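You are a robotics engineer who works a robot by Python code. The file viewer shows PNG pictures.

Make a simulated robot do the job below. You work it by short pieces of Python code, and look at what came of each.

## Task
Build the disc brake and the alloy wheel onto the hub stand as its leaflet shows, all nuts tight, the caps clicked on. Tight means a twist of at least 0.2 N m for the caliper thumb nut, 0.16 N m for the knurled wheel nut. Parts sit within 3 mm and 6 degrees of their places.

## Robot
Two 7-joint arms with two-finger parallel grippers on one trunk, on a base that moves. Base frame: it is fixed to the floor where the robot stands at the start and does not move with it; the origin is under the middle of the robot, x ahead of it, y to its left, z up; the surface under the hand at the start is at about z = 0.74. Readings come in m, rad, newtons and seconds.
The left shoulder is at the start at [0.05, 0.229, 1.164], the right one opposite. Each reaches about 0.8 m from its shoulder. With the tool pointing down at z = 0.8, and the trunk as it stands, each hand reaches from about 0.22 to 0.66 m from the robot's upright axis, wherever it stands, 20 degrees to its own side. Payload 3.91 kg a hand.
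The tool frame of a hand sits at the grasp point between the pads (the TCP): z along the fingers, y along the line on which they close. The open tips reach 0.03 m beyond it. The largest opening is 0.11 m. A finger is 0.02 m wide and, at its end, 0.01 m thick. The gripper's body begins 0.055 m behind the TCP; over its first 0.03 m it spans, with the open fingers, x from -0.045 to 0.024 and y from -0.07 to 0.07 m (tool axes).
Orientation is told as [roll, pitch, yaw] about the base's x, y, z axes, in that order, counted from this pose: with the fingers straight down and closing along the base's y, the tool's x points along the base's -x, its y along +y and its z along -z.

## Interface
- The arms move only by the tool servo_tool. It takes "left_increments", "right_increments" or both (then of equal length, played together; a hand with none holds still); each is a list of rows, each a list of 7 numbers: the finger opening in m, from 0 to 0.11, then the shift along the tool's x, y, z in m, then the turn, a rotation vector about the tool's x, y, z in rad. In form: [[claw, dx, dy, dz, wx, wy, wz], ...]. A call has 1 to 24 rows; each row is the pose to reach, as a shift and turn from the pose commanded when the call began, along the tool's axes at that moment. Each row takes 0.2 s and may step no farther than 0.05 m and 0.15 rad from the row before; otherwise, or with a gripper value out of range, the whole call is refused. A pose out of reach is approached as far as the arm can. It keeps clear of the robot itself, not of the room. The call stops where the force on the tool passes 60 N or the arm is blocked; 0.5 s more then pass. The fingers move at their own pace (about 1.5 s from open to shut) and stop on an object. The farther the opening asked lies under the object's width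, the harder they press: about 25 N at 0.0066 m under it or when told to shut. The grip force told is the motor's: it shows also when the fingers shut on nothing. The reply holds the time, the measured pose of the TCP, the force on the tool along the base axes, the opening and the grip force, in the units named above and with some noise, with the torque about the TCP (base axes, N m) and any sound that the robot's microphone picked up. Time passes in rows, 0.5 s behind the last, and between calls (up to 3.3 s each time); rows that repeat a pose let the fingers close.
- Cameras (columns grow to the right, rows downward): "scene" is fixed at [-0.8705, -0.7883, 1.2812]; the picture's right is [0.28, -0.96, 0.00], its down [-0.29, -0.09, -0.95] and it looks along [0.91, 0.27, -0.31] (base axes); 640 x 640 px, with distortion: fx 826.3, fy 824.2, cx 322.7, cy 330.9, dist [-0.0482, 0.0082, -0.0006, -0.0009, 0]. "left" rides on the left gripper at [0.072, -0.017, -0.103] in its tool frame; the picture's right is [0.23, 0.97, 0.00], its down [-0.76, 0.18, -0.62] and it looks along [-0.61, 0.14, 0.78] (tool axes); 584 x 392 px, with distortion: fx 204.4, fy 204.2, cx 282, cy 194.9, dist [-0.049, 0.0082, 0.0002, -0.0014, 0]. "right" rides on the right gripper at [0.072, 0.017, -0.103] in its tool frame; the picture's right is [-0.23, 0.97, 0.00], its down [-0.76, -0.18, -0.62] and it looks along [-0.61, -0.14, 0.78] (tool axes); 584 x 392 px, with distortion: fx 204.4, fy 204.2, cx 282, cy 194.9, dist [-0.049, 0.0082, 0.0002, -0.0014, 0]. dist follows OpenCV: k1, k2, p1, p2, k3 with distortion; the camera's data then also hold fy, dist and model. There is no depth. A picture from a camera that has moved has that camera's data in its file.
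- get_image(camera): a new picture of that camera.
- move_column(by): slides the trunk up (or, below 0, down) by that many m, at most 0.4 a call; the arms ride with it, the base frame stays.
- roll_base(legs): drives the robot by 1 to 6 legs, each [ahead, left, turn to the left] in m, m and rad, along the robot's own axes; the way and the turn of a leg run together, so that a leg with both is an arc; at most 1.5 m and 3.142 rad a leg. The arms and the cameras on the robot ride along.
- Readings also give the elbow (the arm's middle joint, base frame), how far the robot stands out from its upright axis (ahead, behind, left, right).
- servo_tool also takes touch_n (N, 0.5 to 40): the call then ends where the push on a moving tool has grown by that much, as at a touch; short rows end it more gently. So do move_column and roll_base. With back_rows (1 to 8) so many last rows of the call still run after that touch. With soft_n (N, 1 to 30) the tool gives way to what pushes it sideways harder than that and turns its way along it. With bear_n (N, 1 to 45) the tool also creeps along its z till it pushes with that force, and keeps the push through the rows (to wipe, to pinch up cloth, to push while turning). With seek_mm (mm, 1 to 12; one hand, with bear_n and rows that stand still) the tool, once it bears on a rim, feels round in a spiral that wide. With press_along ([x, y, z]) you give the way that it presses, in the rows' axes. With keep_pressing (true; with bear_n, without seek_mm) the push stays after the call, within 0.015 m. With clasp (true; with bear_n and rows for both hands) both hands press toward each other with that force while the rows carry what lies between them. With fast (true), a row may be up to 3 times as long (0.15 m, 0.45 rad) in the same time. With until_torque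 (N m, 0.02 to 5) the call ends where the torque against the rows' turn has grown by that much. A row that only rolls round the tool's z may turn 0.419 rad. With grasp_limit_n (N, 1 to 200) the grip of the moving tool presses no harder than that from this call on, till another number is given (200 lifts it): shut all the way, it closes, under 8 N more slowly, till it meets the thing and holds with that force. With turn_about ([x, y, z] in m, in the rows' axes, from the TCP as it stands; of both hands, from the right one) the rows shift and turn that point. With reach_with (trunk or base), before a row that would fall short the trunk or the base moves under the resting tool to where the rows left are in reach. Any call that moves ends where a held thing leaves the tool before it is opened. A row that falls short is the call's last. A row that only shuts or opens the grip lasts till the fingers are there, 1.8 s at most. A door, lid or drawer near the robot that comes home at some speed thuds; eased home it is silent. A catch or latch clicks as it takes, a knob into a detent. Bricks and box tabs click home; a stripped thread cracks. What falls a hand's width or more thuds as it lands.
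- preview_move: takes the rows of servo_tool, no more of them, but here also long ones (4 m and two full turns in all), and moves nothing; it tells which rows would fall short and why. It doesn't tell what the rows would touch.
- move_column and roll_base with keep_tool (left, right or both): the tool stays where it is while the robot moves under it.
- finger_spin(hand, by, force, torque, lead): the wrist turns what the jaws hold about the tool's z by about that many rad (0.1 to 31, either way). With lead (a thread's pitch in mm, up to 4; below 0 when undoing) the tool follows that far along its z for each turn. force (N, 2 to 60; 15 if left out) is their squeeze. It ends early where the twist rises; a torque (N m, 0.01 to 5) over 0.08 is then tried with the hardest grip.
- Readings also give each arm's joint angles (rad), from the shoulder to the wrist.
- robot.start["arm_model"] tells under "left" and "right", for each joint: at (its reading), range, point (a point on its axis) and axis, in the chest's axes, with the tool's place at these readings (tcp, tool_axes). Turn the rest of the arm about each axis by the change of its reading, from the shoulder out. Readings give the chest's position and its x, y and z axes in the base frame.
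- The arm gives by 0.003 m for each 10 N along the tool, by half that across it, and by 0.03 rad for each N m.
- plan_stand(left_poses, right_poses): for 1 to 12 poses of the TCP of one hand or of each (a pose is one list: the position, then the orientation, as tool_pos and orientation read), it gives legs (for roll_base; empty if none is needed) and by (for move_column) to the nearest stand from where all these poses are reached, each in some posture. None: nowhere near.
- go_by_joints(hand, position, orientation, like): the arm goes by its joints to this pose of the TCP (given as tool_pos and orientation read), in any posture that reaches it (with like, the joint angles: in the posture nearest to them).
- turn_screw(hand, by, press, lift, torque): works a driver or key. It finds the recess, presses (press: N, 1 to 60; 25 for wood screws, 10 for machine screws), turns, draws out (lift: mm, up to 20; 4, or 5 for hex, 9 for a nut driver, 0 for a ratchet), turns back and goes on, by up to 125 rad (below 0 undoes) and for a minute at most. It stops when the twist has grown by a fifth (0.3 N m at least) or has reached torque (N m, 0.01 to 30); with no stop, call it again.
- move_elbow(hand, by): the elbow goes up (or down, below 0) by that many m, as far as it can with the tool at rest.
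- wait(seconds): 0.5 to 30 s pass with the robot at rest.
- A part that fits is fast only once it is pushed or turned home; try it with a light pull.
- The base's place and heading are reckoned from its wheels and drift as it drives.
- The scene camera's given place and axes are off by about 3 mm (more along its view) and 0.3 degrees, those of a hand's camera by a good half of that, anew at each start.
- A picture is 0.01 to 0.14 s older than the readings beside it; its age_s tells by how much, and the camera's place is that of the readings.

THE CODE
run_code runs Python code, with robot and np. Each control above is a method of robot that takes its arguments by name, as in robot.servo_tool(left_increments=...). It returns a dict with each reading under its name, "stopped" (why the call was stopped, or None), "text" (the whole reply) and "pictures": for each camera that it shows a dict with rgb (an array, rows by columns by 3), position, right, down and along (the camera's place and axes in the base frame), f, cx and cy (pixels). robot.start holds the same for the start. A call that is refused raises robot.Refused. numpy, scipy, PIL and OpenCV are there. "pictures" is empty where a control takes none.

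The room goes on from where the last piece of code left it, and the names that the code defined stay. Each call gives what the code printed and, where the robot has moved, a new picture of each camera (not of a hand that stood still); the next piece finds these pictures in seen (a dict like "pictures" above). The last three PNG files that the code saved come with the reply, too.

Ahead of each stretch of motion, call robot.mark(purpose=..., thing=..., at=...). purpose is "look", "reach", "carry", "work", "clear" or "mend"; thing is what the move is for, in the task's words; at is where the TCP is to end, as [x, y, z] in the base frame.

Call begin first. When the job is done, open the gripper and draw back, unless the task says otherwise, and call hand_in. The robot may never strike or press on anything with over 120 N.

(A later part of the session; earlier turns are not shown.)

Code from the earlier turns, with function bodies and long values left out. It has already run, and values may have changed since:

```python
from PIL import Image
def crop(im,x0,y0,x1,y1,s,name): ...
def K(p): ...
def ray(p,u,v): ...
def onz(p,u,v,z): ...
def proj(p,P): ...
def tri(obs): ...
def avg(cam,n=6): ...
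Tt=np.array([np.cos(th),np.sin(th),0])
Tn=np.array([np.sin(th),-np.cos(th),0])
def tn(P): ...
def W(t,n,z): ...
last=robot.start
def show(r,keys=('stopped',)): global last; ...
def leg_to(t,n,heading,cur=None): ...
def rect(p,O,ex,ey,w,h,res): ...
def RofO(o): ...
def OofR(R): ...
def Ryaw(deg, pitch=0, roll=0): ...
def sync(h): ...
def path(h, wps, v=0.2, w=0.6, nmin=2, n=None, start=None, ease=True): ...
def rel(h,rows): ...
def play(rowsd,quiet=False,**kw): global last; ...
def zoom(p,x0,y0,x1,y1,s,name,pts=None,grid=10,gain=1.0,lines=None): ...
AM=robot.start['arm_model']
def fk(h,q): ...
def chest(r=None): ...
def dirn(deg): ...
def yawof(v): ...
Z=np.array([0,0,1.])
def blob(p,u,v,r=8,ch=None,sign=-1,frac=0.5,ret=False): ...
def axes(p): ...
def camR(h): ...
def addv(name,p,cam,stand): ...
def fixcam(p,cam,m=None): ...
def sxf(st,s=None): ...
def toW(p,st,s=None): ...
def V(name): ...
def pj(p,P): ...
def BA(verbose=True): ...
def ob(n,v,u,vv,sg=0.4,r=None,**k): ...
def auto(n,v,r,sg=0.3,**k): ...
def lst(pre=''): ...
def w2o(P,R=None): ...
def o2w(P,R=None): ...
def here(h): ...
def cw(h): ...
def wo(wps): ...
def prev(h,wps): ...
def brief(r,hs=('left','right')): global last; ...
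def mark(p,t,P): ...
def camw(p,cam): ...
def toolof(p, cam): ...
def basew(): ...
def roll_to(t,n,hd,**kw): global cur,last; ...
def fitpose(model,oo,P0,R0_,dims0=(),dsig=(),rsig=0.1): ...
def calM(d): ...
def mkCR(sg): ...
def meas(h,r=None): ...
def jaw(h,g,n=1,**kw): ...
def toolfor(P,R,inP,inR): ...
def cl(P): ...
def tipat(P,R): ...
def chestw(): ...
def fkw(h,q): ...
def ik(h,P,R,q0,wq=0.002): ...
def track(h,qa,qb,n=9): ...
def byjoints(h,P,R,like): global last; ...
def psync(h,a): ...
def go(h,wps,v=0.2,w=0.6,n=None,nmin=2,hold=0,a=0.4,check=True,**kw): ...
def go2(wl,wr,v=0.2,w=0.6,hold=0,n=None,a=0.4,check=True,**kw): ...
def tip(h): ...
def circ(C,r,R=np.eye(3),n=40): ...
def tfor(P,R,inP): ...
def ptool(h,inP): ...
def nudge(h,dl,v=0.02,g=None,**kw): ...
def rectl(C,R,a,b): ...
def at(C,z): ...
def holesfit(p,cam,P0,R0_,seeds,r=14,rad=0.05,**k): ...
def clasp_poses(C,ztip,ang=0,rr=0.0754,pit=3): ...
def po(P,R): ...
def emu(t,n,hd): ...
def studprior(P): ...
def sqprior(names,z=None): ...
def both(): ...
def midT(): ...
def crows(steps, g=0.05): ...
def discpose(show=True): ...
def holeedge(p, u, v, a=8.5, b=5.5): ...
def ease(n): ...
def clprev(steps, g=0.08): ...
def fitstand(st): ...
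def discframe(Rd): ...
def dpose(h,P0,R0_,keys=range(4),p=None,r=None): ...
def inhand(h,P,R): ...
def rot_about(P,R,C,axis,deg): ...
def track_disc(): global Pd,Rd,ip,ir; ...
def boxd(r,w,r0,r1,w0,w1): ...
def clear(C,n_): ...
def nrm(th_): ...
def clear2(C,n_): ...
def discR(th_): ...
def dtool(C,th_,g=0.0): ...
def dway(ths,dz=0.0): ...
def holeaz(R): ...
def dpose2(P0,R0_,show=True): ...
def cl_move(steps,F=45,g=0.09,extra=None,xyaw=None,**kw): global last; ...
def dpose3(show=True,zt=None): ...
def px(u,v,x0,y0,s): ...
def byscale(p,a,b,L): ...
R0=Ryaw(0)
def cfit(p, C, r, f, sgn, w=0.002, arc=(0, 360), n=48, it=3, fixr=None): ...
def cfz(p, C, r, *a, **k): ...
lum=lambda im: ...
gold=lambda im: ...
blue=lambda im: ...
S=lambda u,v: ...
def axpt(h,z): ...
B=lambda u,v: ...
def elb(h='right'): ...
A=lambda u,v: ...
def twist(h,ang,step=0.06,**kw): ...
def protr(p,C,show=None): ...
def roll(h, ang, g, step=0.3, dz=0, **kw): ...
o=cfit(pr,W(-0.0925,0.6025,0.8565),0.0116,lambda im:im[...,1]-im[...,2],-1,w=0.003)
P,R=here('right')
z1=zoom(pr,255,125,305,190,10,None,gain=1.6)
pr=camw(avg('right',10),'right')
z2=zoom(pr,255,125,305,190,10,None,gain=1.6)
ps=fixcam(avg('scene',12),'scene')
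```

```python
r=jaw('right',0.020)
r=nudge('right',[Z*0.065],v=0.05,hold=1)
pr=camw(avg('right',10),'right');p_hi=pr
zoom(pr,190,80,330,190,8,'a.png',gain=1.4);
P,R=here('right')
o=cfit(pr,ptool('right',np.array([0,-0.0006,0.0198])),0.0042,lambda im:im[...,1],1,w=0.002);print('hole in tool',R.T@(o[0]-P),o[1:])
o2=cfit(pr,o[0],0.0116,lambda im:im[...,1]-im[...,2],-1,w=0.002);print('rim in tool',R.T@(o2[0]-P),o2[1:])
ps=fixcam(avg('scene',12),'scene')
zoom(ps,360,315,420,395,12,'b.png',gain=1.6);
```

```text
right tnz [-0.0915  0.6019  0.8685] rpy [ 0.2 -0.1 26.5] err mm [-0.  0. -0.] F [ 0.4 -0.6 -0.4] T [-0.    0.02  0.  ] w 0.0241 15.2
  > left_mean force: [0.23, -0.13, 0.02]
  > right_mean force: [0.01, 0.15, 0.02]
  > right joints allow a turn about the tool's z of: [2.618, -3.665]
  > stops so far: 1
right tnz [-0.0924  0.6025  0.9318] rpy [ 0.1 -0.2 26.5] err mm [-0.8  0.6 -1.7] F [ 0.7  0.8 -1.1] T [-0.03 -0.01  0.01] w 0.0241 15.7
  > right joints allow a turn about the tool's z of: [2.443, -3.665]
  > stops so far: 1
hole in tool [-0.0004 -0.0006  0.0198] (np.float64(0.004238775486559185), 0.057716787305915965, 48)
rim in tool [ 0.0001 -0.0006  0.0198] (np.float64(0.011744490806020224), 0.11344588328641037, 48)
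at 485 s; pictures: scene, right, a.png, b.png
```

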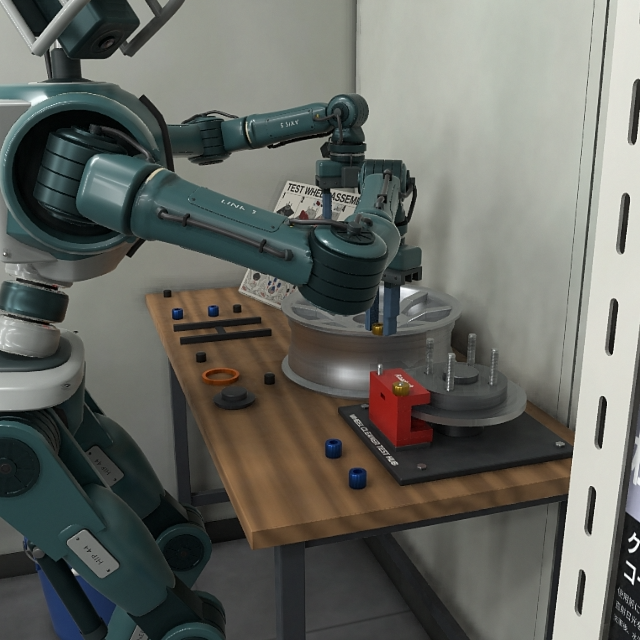

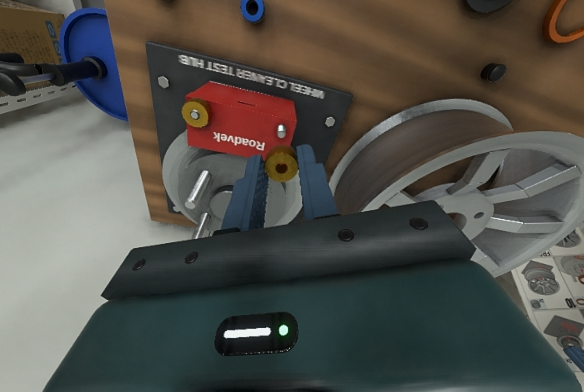

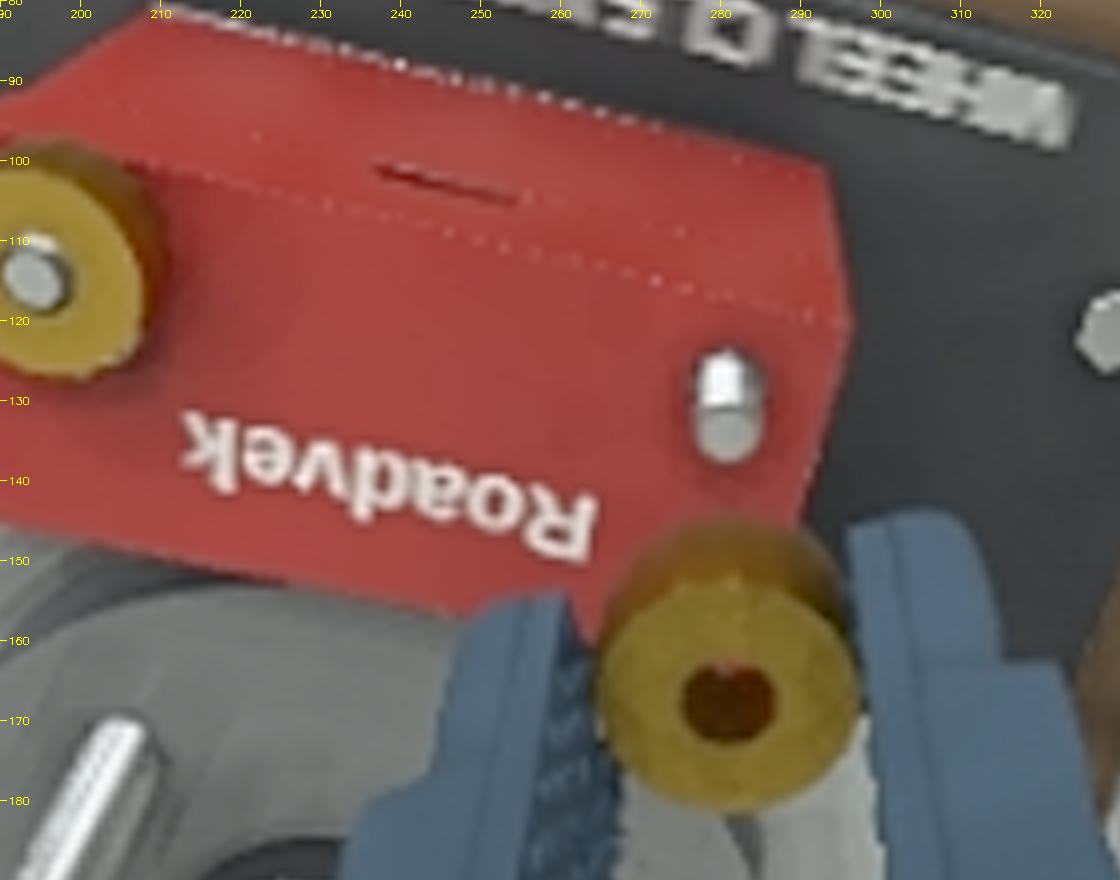

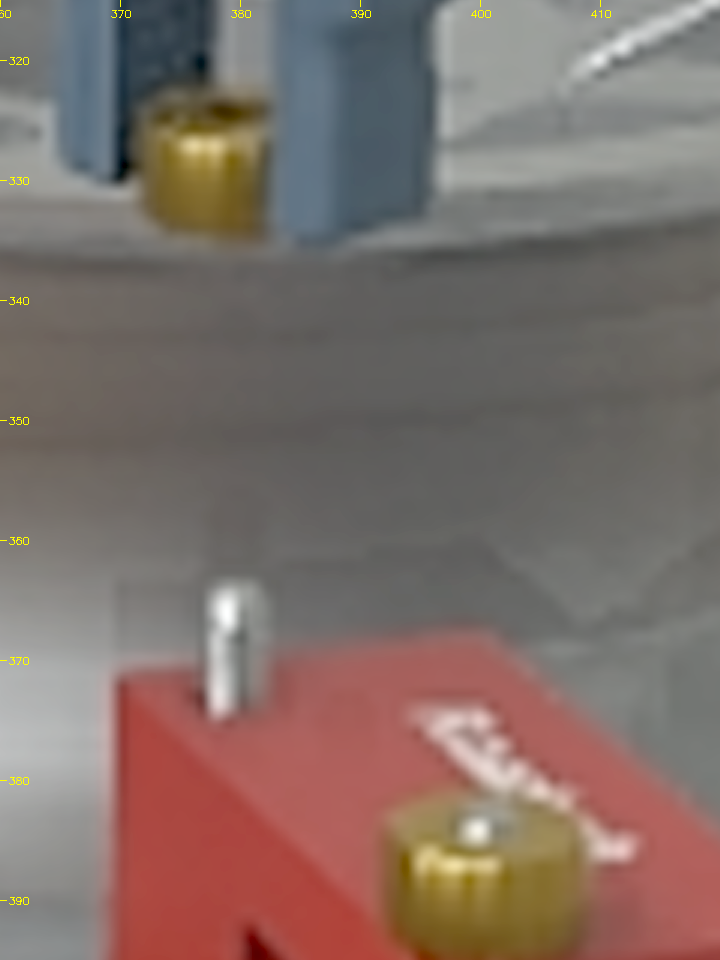

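```python
d=W(0.0004,0.0004,0)
r=nudge('right',[d-Z*0.044],v=0.05)
r=nudge('right',[-Z*0.024],v=0.008,touch_n=3)
print(tn(tip('right')))
pr=camw(avg('right',10),'right');zoom(pr,255,125,305,190,10,'a.png',gain=1.6)
ps=fixcam(avg('scene',12),'scene')
zoom(ps,365,350,415,395,20,'b.png',gain=1.6,lines=[circ(W(-0.0928,0.6008,z),0.0117) for z in (0.8362,0.8482)]+[circ(W(-0.1728,0.6008,z),0.0117) for z in (0.8362,0.8482)]);
```

```text
right tnz [-0.0928  0.6019  0.8896] rpy [ 0.2 -0.  26.5] err mm [-1.7 -0.4  0.1] F [ 0.5  0.3 -0.2] T [-0.02  0.01  0.02] w 0.0241 15.6
  > right joints allow a turn about the tool's z of: [2.443, -3.665]
  > stops so far: 1
right tnz [-0.0924  0.6028  0.8685] rpy [ 0.1 -0.1 26.5] err mm [0. 0. 0.] F [ 0.7 -1.2  0.3] T [-0.01 -0.01  0.  ] w 0.0241 15.2
  > right joints allow a turn about the tool's z of: [2.618, -3.665]
  > stops so far: 1
  > stopped in row 17 (right hand): the force on the tool changed by as much as was asked; the commanded pose now lies on the row's line, as far along as the tool got
STOPPED stopped in row 17 (right hand): the force on the tool changed by as much as was asked; the commanded pose now lies on the row's line, as far along as the tool got
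[-0.0923  0.6029  0.839 ]
at 490 s; pictures: scene, right, a.png, b.png
```

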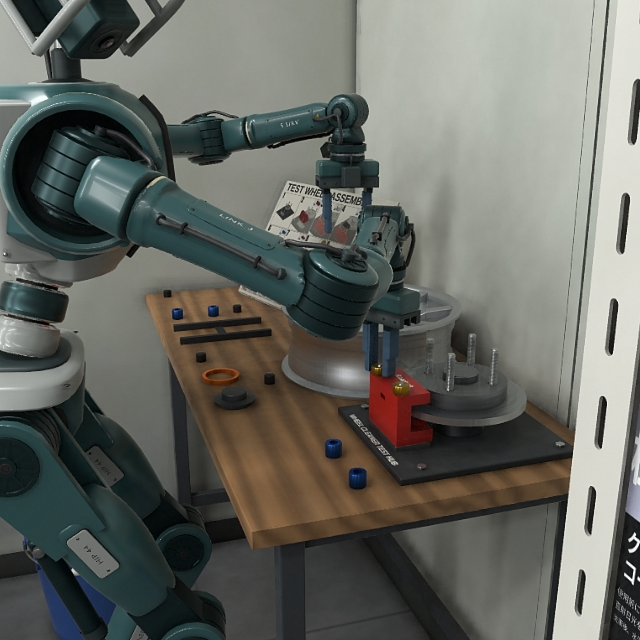

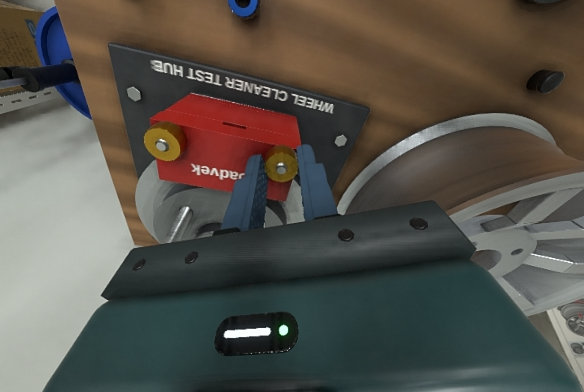

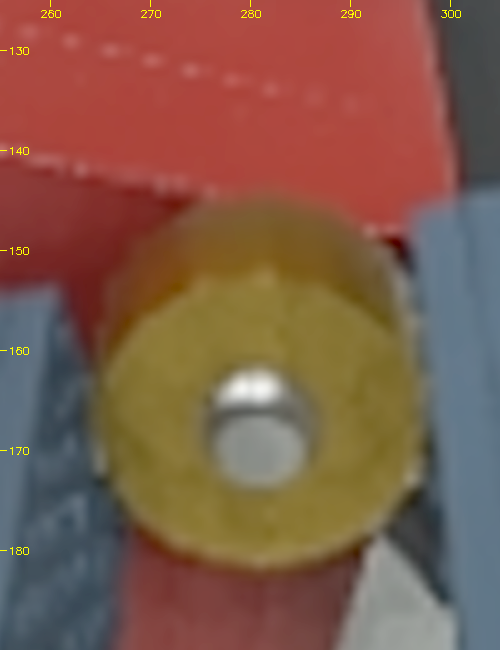

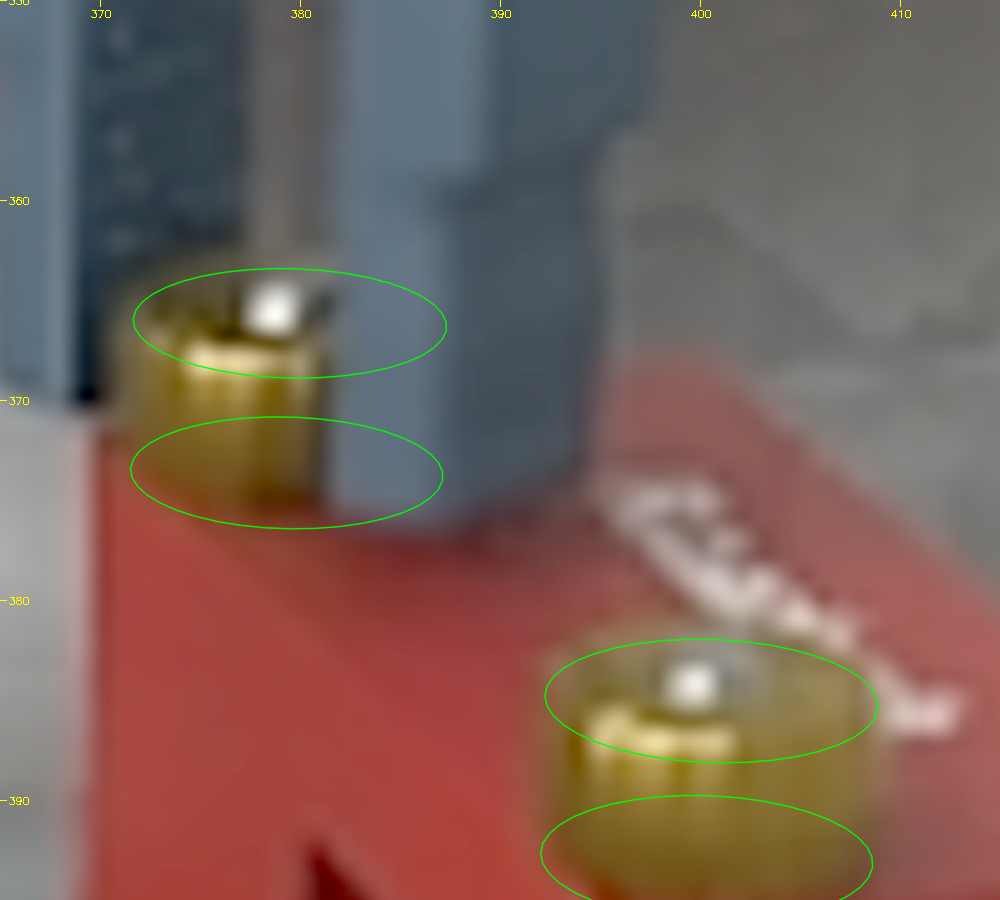

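```python
print([k for k in robot.start.keys()])
r=nudge('right',[Z*0.0085],v=0.02)
print(tn(tip('right')))
r=roll('right',2.4,0.020,step=0.1,dz=0.0055,touch_n=4)
print(tn(tip('right')))
if not r['stopped']:
    r=nudge('right',[-Z*0.005],v=0.005,touch_n=3)
    print(tn(tip('right')))
ps=fixcam(avg('scene',12),'scene')
zoom(ps,365,350,415,395,20,'b.png',gain=1.6,lines=[circ(W(-0.0928,0.6008,z),0.0117) for z in (0.8362,0.8482)]+[circ(W(-0.1728,0.6008,z),0.0117) for z in (0.8362,0.8482)]);
```

```text
['stopped', 'text', 'clock', 'left_tool_pos', 'left_orientation', 'left_force', 'left_torque', 'left_grip_width', 'left_gripper_force', 'left_joint angles', 'left_elbow', 'right_tool_pos', 'right_orientation', 'right_force', 'right_torque', 'right_grip_width', 'right_gripper_force', 'right_joint angles', 'right_elbow', 'trunk travel left (down, up)', 'robot x, y, heading', 'stands out', 'chest position', 'chest axes', 'pictures', 'arm_model']
right tnz [-0.0929  0.6008  0.8765] rpy [ 0.2 -0.2 26.5] err mm [-0.6 -2.  -0.6] F [-0.4 -0.3 -0.8] T [0.   0.01 0.  ] w 0.0241 15.4
  > right joints allow a turn about the tool's z of: [2.618, -3.665]
  > stops so far: 1
[-0.0928  0.6009  0.847 ]
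right tnz [-0.0922  0.6022  0.87  ] rpy [  -0.    -0.  -110.9] err mm [ 0.2 -0.7 -1.5] F [-2.7 -1.2 -0.2] T [ 0.03 -0.06  0.02] w 0.0241 15.5
  > right joints allow a turn about the tool's z of: [0.175, -5.934]
  > stops so far: 1
[-0.0922  0.6022  0.8405]
right tnz [-0.0919  0.6009  0.8678] rpy [  -0.     0.1 -110.7] err mm [0. 0. 0.] F [ 0.6 -0.7 -0.4] T [0.   0.01 0.04] w 0.0241 15.8
  > right joints allow a turn about the tool's z of: [0.175, -5.934]
  > stops so far: 1
  > stopped in row 7 (right hand): the force on the tool changed by as much as was asked; the commanded pose now lies on the row's line, as far along as the tool got
STOPPED stopped in row 7 (right hand): the force on the tool changed by as much as was asked; the commanded pose now lies on the row's line, as far along as the tool got
[-0.0918  0.6009  0.8383]
at 499 s; pictures: scene, right, b.png
```

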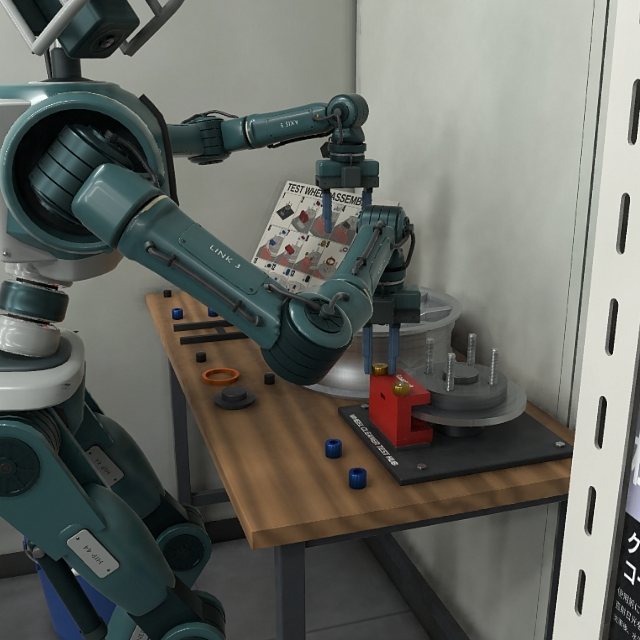

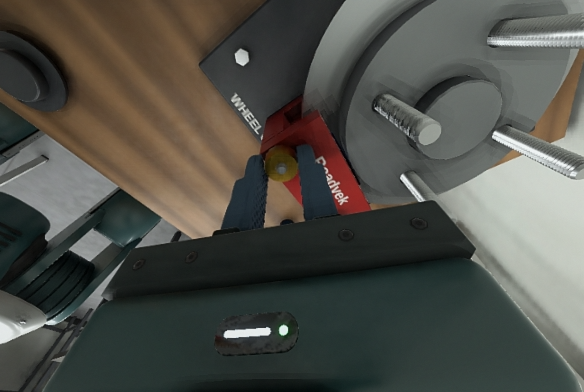

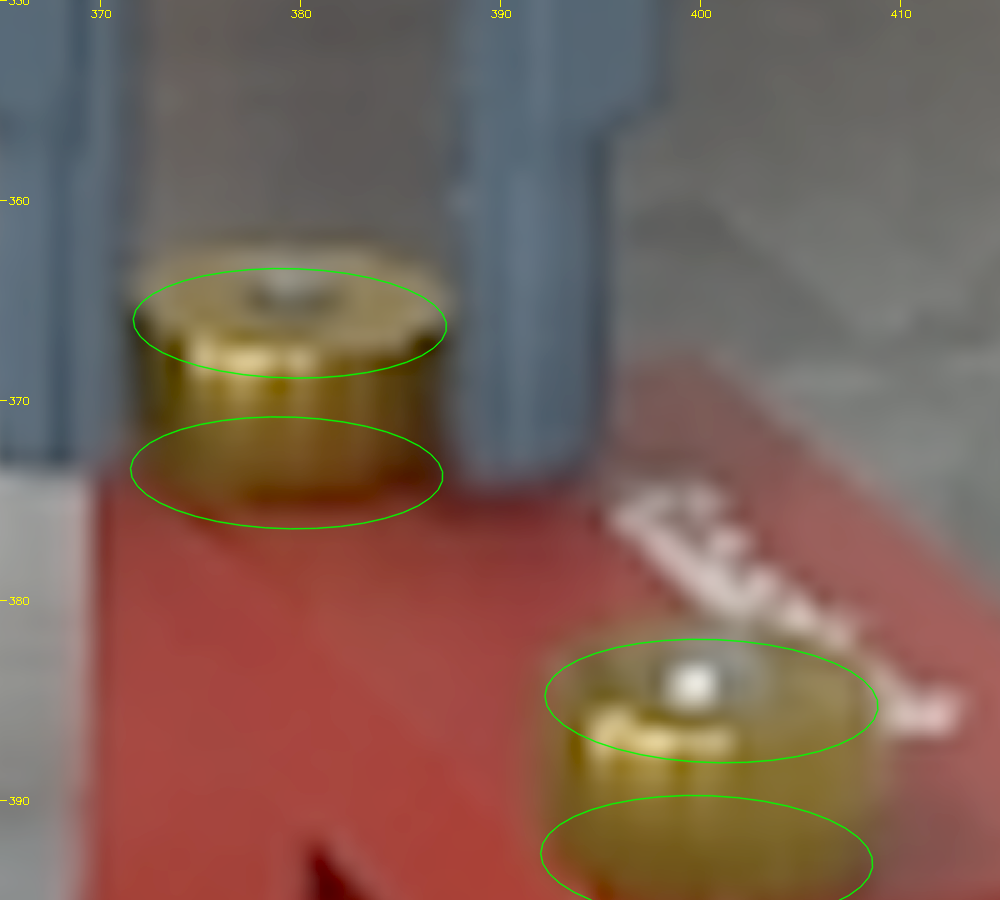

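```python
for h in ('left','right'): print(h,np.round(AM[h]['range'],2).tolist())
def Rzx(z,x):
    z=z/np.linalg.norm(z);x=x-z*(x@z);x/=np.linalg.norm(x);return np.stack([x,np.cross(z,x),z],1)
def simpath(h,wps,N=24,show=6):
    q=np.array(last[h+'_joint angles']);rows=path(h,wo(wps),n=N);lo,hi=np.array(AM[h]['range']).T
    for i,(P,R,g) in enumerate(rows):
        Pw,Rw=o2w(P,R);q,e=ik(h,Pw,Rw,q)
        if i%(N//show)==N//show-1: print(i,np.round(q,2),'err',round(e,4),'margin',round(np.minimum(q-lo,hi-q).min(),2),'elbow',np.round(tn(fkw(h,q)[2][3]),2),'wrist',np.round(tn(fkw(h,q)[2][5]),2))
    return q
Hc=W(0.03,0.45,0.96)
RH=Rzx(Tt,Z);PH=Hc-0.0258*Tt
P,R=cw('right')
wr=[(P+Z*0.04,R,0.02),(W(-0.08,0.52,0.95),Rzx(-Z+0.6*Tt,Tt+0.6*Z),0.02),(PH,RH,0.02)]
simpath('right',wr);prev('right',wr)
for xs in (-Tn,Tn):
    LH=Rzx(-Tt,xs);PL=Hc+0.065*Tt
    wl=[(W(0.25,0.55,1.02),Rzx(-Z-0.3*Tt,xs+Tt*0.5),0.036),(W(0.16,0.46,0.99),Rzx(-Z-1.5*Tt,xs),0.036),(PL,LH,0.036)]
    print('left x',tn(xs));simpath('left',wl);prev('left',wl)
```

```text
left [[-1.15, 2.97], [-0.4, 2.57], [-2.57, 2.57], [0.03, 2.51], [-2.86, 2.86], [-2.01, 2.01], [-3.0, 3.0]]
right [[-1.15, 2.97], [-0.4, 2.57], [-2.57, 2.57], [0.03, 2.51], [-2.86, 2.86], [-2.01, 2.01], [-3.0, 3.0]]
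3 [ 0.88  0.44 -0.89  1.85  1.08 -1.89  2.86] err 0.0 margin 0.11 elbow [-0.33  0.41  0.99] wrist [-0.11  0.58  1.11]
7 [ 0.75  0.55 -0.74  2.05  1.24 -1.75  2.72] err 0.0 margin 0.25 elbow [-0.36  0.38  0.97] wrist [-0.16  0.54  1.11]
11 [ 0.57  0.61 -0.6   2.16  1.38 -1.57  2.57] err 0.0 margin 0.36 elbow [-0.38  0.33  0.95] wrist [-0.19  0.51  1.1 ]
15 [ 0.34  0.6  -0.48  2.2   1.49 -1.35  2.43] err 0.0 margin 0.32 elbow [-0.37  0.28  0.92] wrist [-0.2   0.49  1.06]
19 [ 0.12  0.52 -0.41  2.19  1.62 -1.18  2.21] err 0.0 margin 0.32 elbow [-0.35  0.23  0.89] wrist [-0.2   0.47  1.01]
23 [-0.03  0.4  -0.38  2.15  1.77 -1.12  1.97] err 0.0 margin 0.37 elbow [-0.31  0.19  0.87] wrist [-0.19  0.45  0.96]
every row is in reach
left x [ 0. -1. -0.]
3 [ 1.39  0.99 -1.2   1.77 -1.54  1.76  2.68] err 0.0 margin 0.24 elbow [0.49 0.44 1.13] wrist [0.29 0.65 1.2 ]
7 [ 2.46  0.92 -2.57  1.96 -0.98  1.1   3.  ] err 0.0005 margin 0.0 elbow [0.49 0.39 1.3 ] wrist [0.3 0.6 1.2]
11 [ 2.39  1.05 -2.57  1.88 -0.76  1.09  3.  ] err 0.0886 margin 0.0 elbow [0.51 0.38 1.27] wrist [0.35 0.61 1.18]
15 [ 2.19  1.19 -2.57  2.11 -0.49  0.72  3.  ] err 0.0814 margin 0.0 elbow [0.53 0.37 1.22] wrist [0.34 0.55 1.08]
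19 [ 2.05  1.37 -2.57  2.41 -0.38  0.39  3.  ] err 0.0027 margin 0.0 elbow [0.55 0.33 1.18] wrist [0.31 0.46 1.05]
23 [ 1.22  1.22 -2.01  2.26  0.41  0.54  2.02] err 0.0 margin 0.26 elbow [0.53 0.37 1.11] wrist [0.29 0.45 0.96]
left hand would fall short: row 1, 2, 3 (row 1: joint 3, 7 at its end (1 is at the shoulder); short by 0.043 m and 0.401 rad; another posture of the arm reaches the last pose; with reach_with the robot looks for a place from which the rows are in reach)
left x [-0.  1.  0.]
3 [ 1.38  1.04 -1.2   1.85 -1.57  1.7   1.97] err 0.0 margin 0.31 elbow [0.5  0.43 1.14] wrist [0.29 0.63 1.2 ]
7 [ 1.33  1.18 -1.14  2.06 -1.45  1.59  1.64] err 0.0 margin 0.41 elbow [0.53 0.39 1.14] wrist [0.3  0.57 1.2 ]
11 [ 1.22  1.34 -1.1   2.26 -1.32  1.32  1.32] err 0.0 margin 0.25 elbow [0.55 0.34 1.14] wrist [0.31 0.52 1.18]
15 [ 1.04  1.49 -1.17  2.42 -1.18  0.84  0.91] err 0.0 margin 0.1 elbow [0.56 0.3  1.15] wrist [0.32 0.48 1.13]
19 [ 0.78  1.44 -1.25  2.4  -0.74  0.49  0.17] err 0.0 margin 0.11 elbow [0.56 0.3  1.12] wrist [0.31 0.46 1.05]
23 [ 0.35  1.2  -1.05  2.26 -0.25  0.51 -0.51] err 0.0 margin 0.26 elbow [0.54 0.31 1.04] wrist [0.28 0.45 0.96]
every row is in reach
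at 499 s; pictures: scene
```

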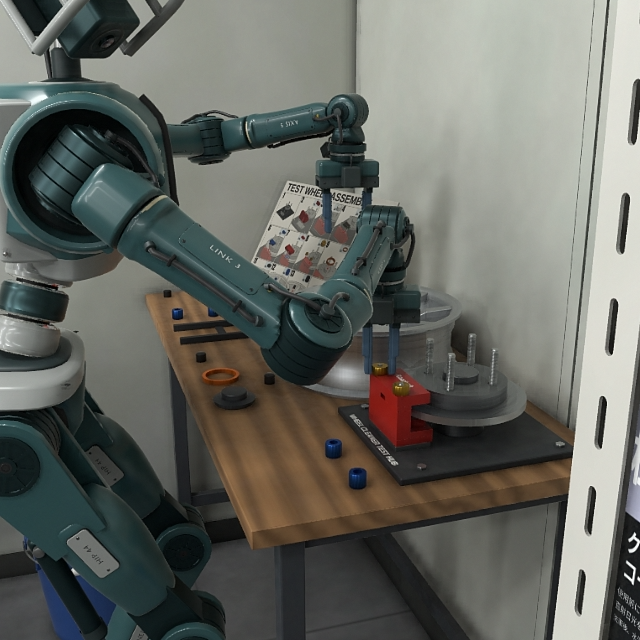

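```python
Hc=W(0.03,0.46,0.96)
RH=Rzx(Tt,Z);PH=Hc-0.0258*Tt;LH=Rzx(-Tt,Tn);PL=Hc+0.065*Tt
P,R=cw('right')
mark('mend','second gold thumb nut',PH)
r=go('right',[(P+Z*0.035,R,0.02)],v=0.04,a=0)
wr=[(W(-0.08,0.52,0.95),Rzx(-Z+0.6*Tt,Tt+0.6*Z),0.02),(PH,RH,0.02)]
wl=[(W(0.25,0.55,1.02),Rzx(-Z-0.3*Tt,Tn+Tt*0.5),0.038),(W(0.16,0.47,0.99),Rzx(-Z-1.5*Tt,Tn),0.038),(PL,LH,0.038)]
r=go2(wl,wr,v=0.08,w=0.5,hold=1,a=0.3)
pr=camw(avg('right',8),'right');pl=camw(avg('left',8),'left');ps=fixcam(avg('scene',8),'scene')
zoom(pr,220,90,350,215,8,'a.png',gain=1.4);zoom(pl,220,90,350,215,8,'b.png',gain=1.4);print(elb('left'),elb('right'))
```

```text
right tnz [-0.0919  0.6035  0.9035] rpy [  -0.     0.1 -110.8] err mm [0.1 2.6 0.7] F [-0.7  0.7 -0.1] T [ 0.   -0.02  0.01] w 0.0241 15.5
  > right joints allow a turn about the tool's z of: [0.0, -5.934]
  > stops so far: 1
left tnz [0.093  0.4611 0.9599] rpy [  89.9    0.  -179.7] err mm [-2.   1.2 -0.1] F [-0.8  0.4 -0.6] T [0.01 0.03 0.  ] w 0.0381 0.0
right tnz [0.005  0.4615 0.9604] rpy [100.6  89.8  10.2] err mm [0.8 1.5 0.4] F [0.4 0.4 0. ] T [-0.04 -0.04  0.  ] w 0.0241 15.9
  > left joints allow a turn about the tool's z of: [3.316, -4.363]
  > right joints allow a turn about the tool's z of: [1.745, -4.887]
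  > stops so far: 1
[0.5326 0.317  1.0425] [-0.3201  0.2019  0.8756]
at 506 s; pictures: scene, right, left, a.png, b.png
```

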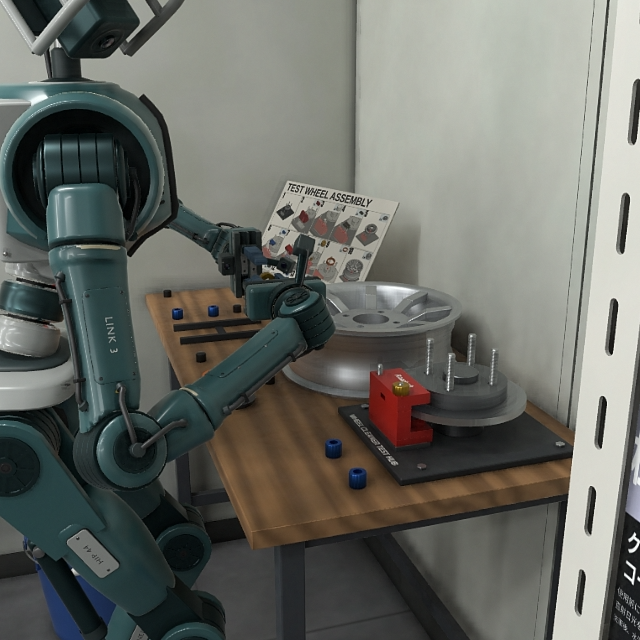

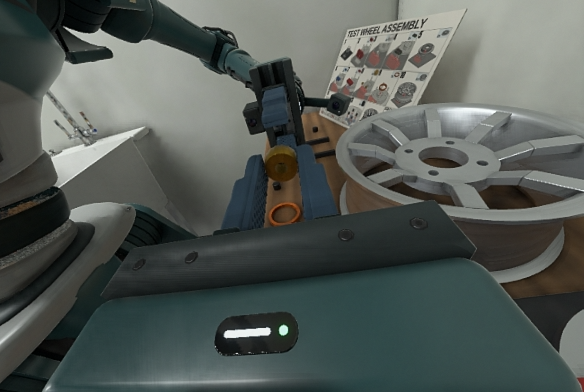

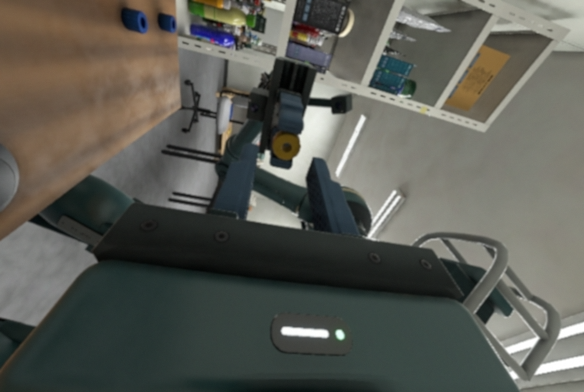

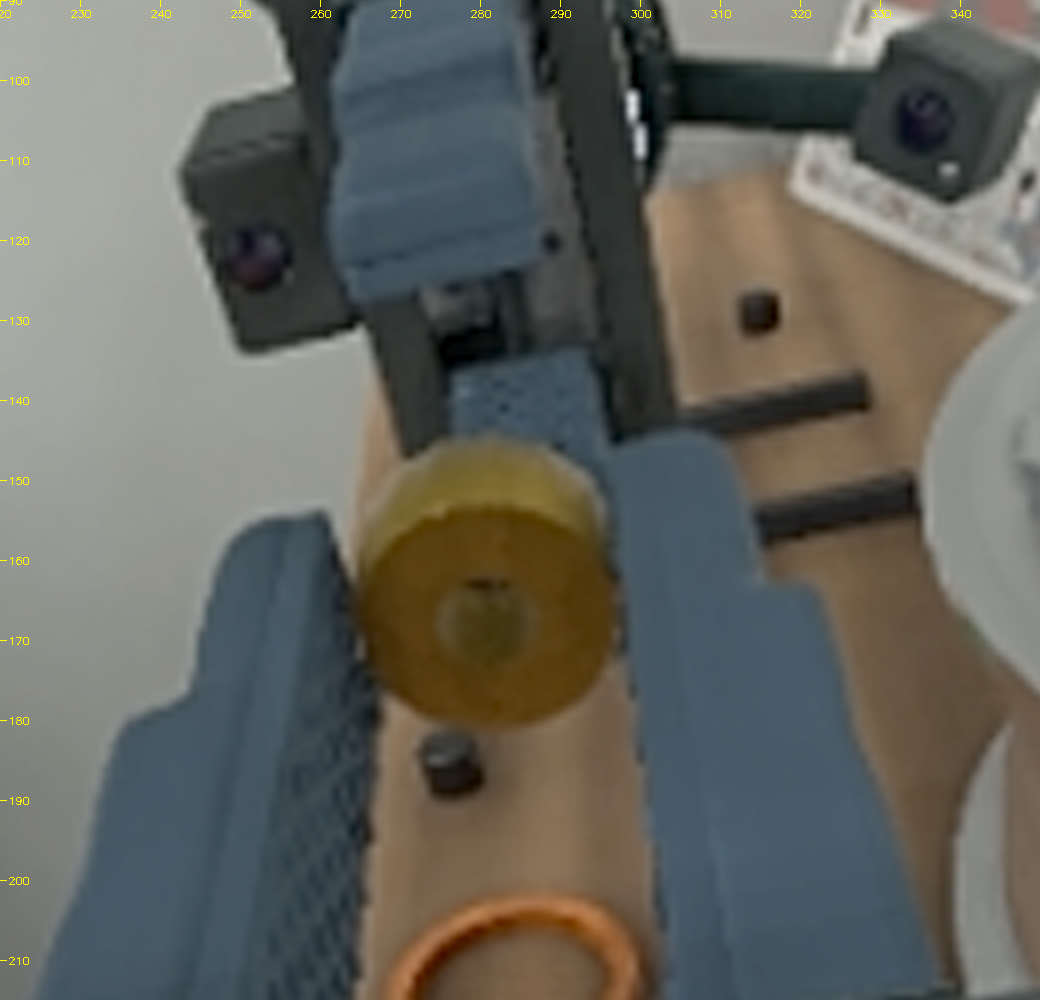

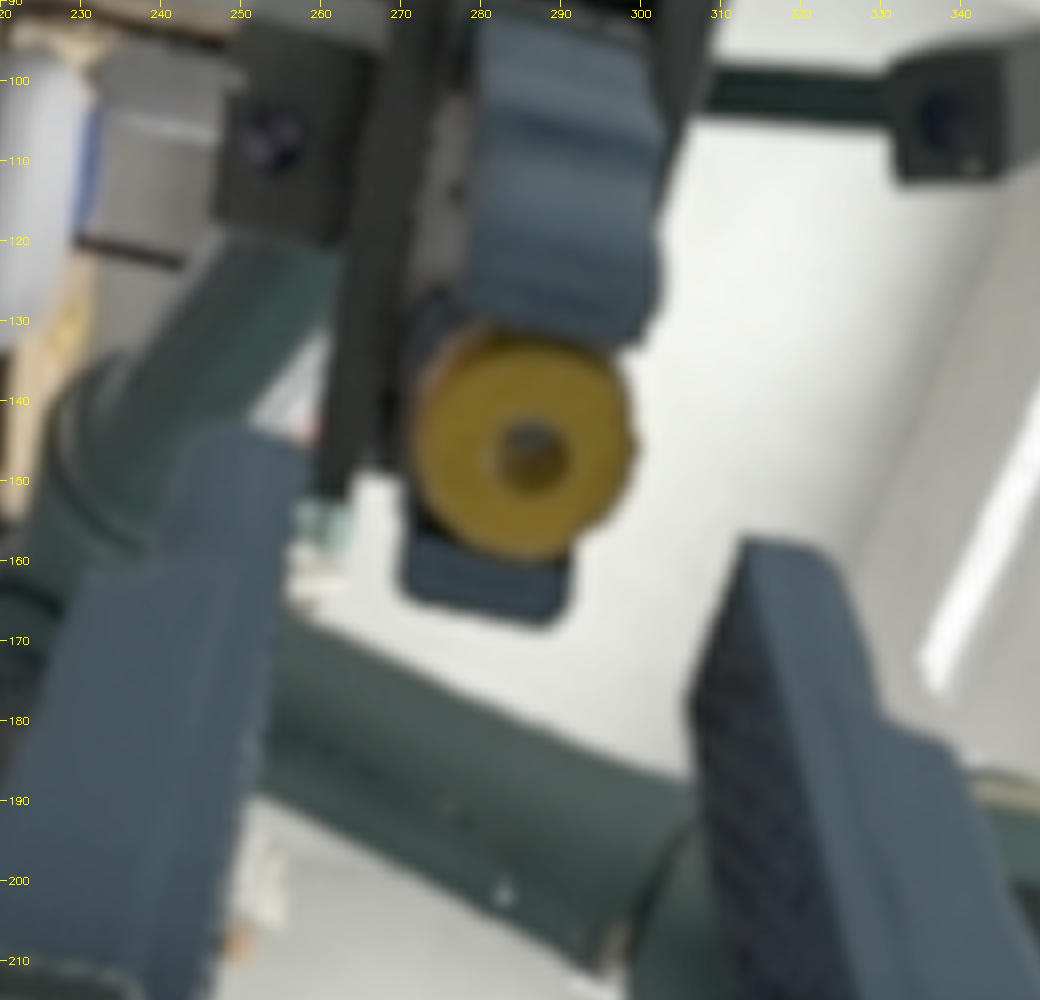

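```python
def tcam(p,h):
    P,R=here(h);M=R0@R.T;q=dict(p);q['position']=M@(p['position']-P)
    for k in ('right','down','along'): q[k]=M@p[k]
    return q
def tl(X): return R0.T@X   # pseudo-world -> tool axes
ql=tcam(pl,'left');qr=tcam(pr,'right')
A=lambda u,v:px(u,v,220,90,8)
print('left tips',[np.round(tl(onz(ql,*A(*q),-0.0295)),4).tolist() for q in [(312,447),(742,540),(688,705)]])
Pn=ptool('right',np.array([0,-0.0006,0.0318]));P,R=here('left');nl=R.T@(Pn-P);print('by kinematics',nl)
C0=onz(ql,*A(527,448),-nl[2])
o=cfit(ql,C0,0.0116,lambda im:im[...,0]-im[...,2],-1,w=0.002);print(tl(o[0]),o[1:])
i=cfit(ql,o[0],0.0042,lambda im:im[...,0],1,w=0.002);print(tl(i[0]),i[1:])
zoom(ql,255,120,320,180,14,'a.png',gain=1.4,lines=[circ(o[0],o[1]),circ(i[0],i[1])])
# left fingertips seen from the right camera
PLm,RLm=here('left')
c=[PLm+RLm@np.array([x,y,0.0295]) for y in (-0.019,0.019) for x in (-0.01,0.01)]
zoom(pr,240,90,330,190,10,'b.png',gain=1.6,pts=c);
```

```text
left tips [[0.0092, -0.0191, 0.0295], [0.0092, 0.0204, 0.0295], [-0.0092, 0.021, 0.0295]]
by kinematics [-0.0003  0.0006  0.0562]
[0.0012 0.0023 0.0562] (np.float64(0.011626563932221988), 0.38339284248289396, 47)
[0.0003 0.0035 0.0562] (np.float64(0.003989332050745305), 0.107969202967517, 48)
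at 506 s; pictures: a.png, b.png
```

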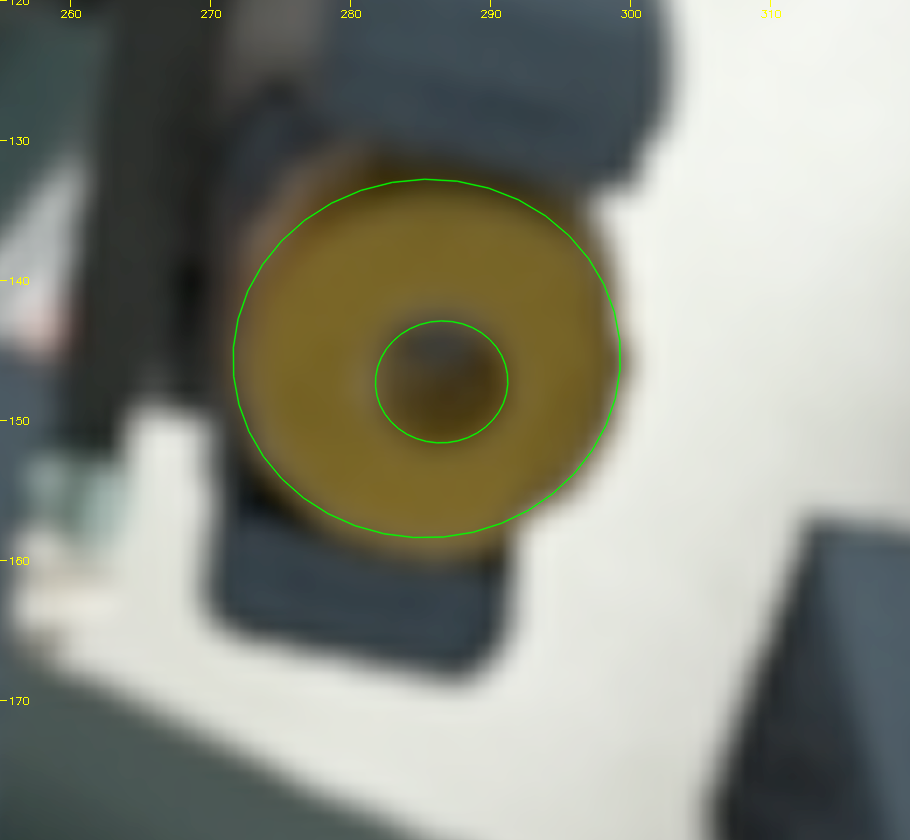

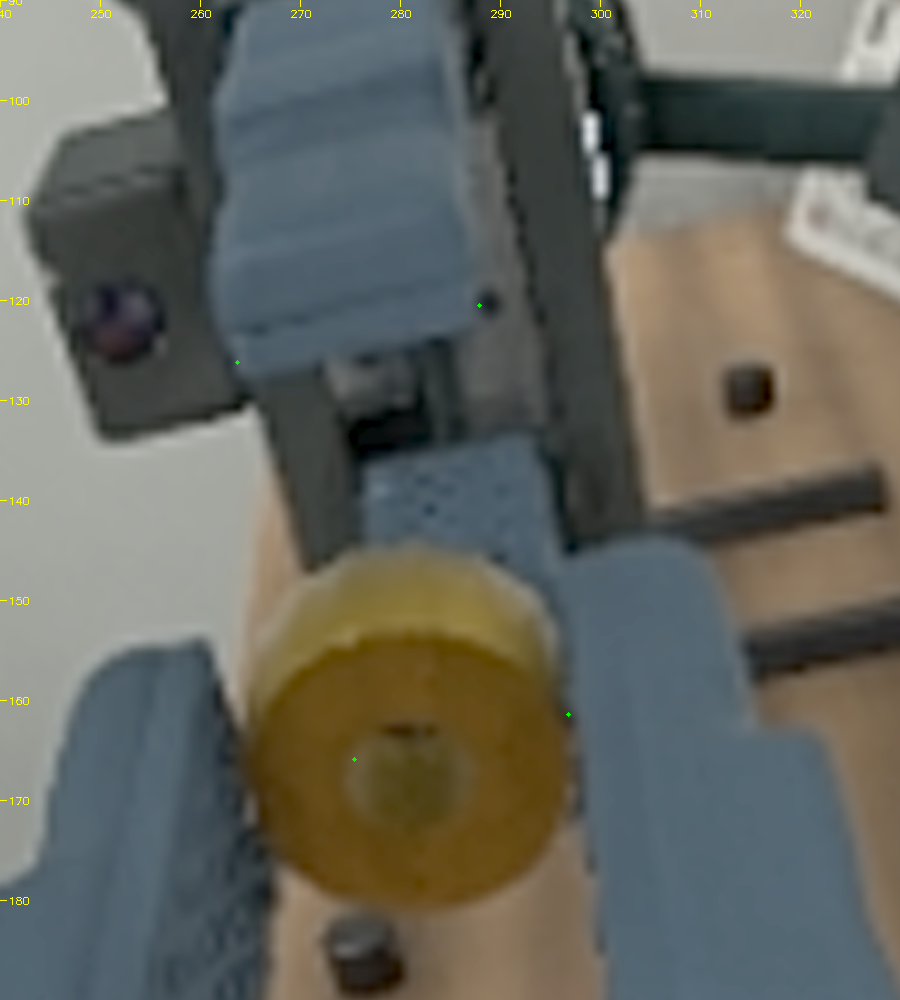

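```python
d=RLm@np.array([0.0003,0.0023,0])
r=nudge('left',[d+RLm[:,2]*0.012,d+RLm[:,2]*0.0367],v=0.025,touch_n=4)
pl=camw(avg('left',8),'left');ql=tcam(pl,'left');pr=camw(avg('right',8),'right')
Pn=ptool('right',np.array([0,-0.0006,0.0318]));P,R=here('left');nl=R.T@(Pn-P);print('by kinematics',nl)
i=cfit(ql,R0@np.array([0,0.0007,nl[2]]),0.0042,lambda im:im[...,0],1,w=0.0025);print(tl(i[0]),i[1:])
zoom(ql,235,120,335,205,10,'a.png',gain=1.5,lines=[circ(i[0],i[1])]);zoom(pr,235,110,335,205,10,'b.png',gain=1.5);
```

```text
left tnz [0.0577 0.4623 0.9612] rpy [  89.8   -0.1 -179.8] err mm [-0.6  1.8 -1. ] F [ 0.  -0.4  0.3] T [ 0.    0.   -0.01] w 0.0381 0.1
  > left joints allow a turn about the tool's z of: [3.316, -4.712]
  > stops so far: 1
by kinematics [-0.0013 -0.0009  0.0209]
[-0.0006  0.0021  0.0209] (np.float64(0.0040464800311776905), 0.06805777004027053, 48)
at 508 s; pictures: scene, right, left, a.png, b.png
```

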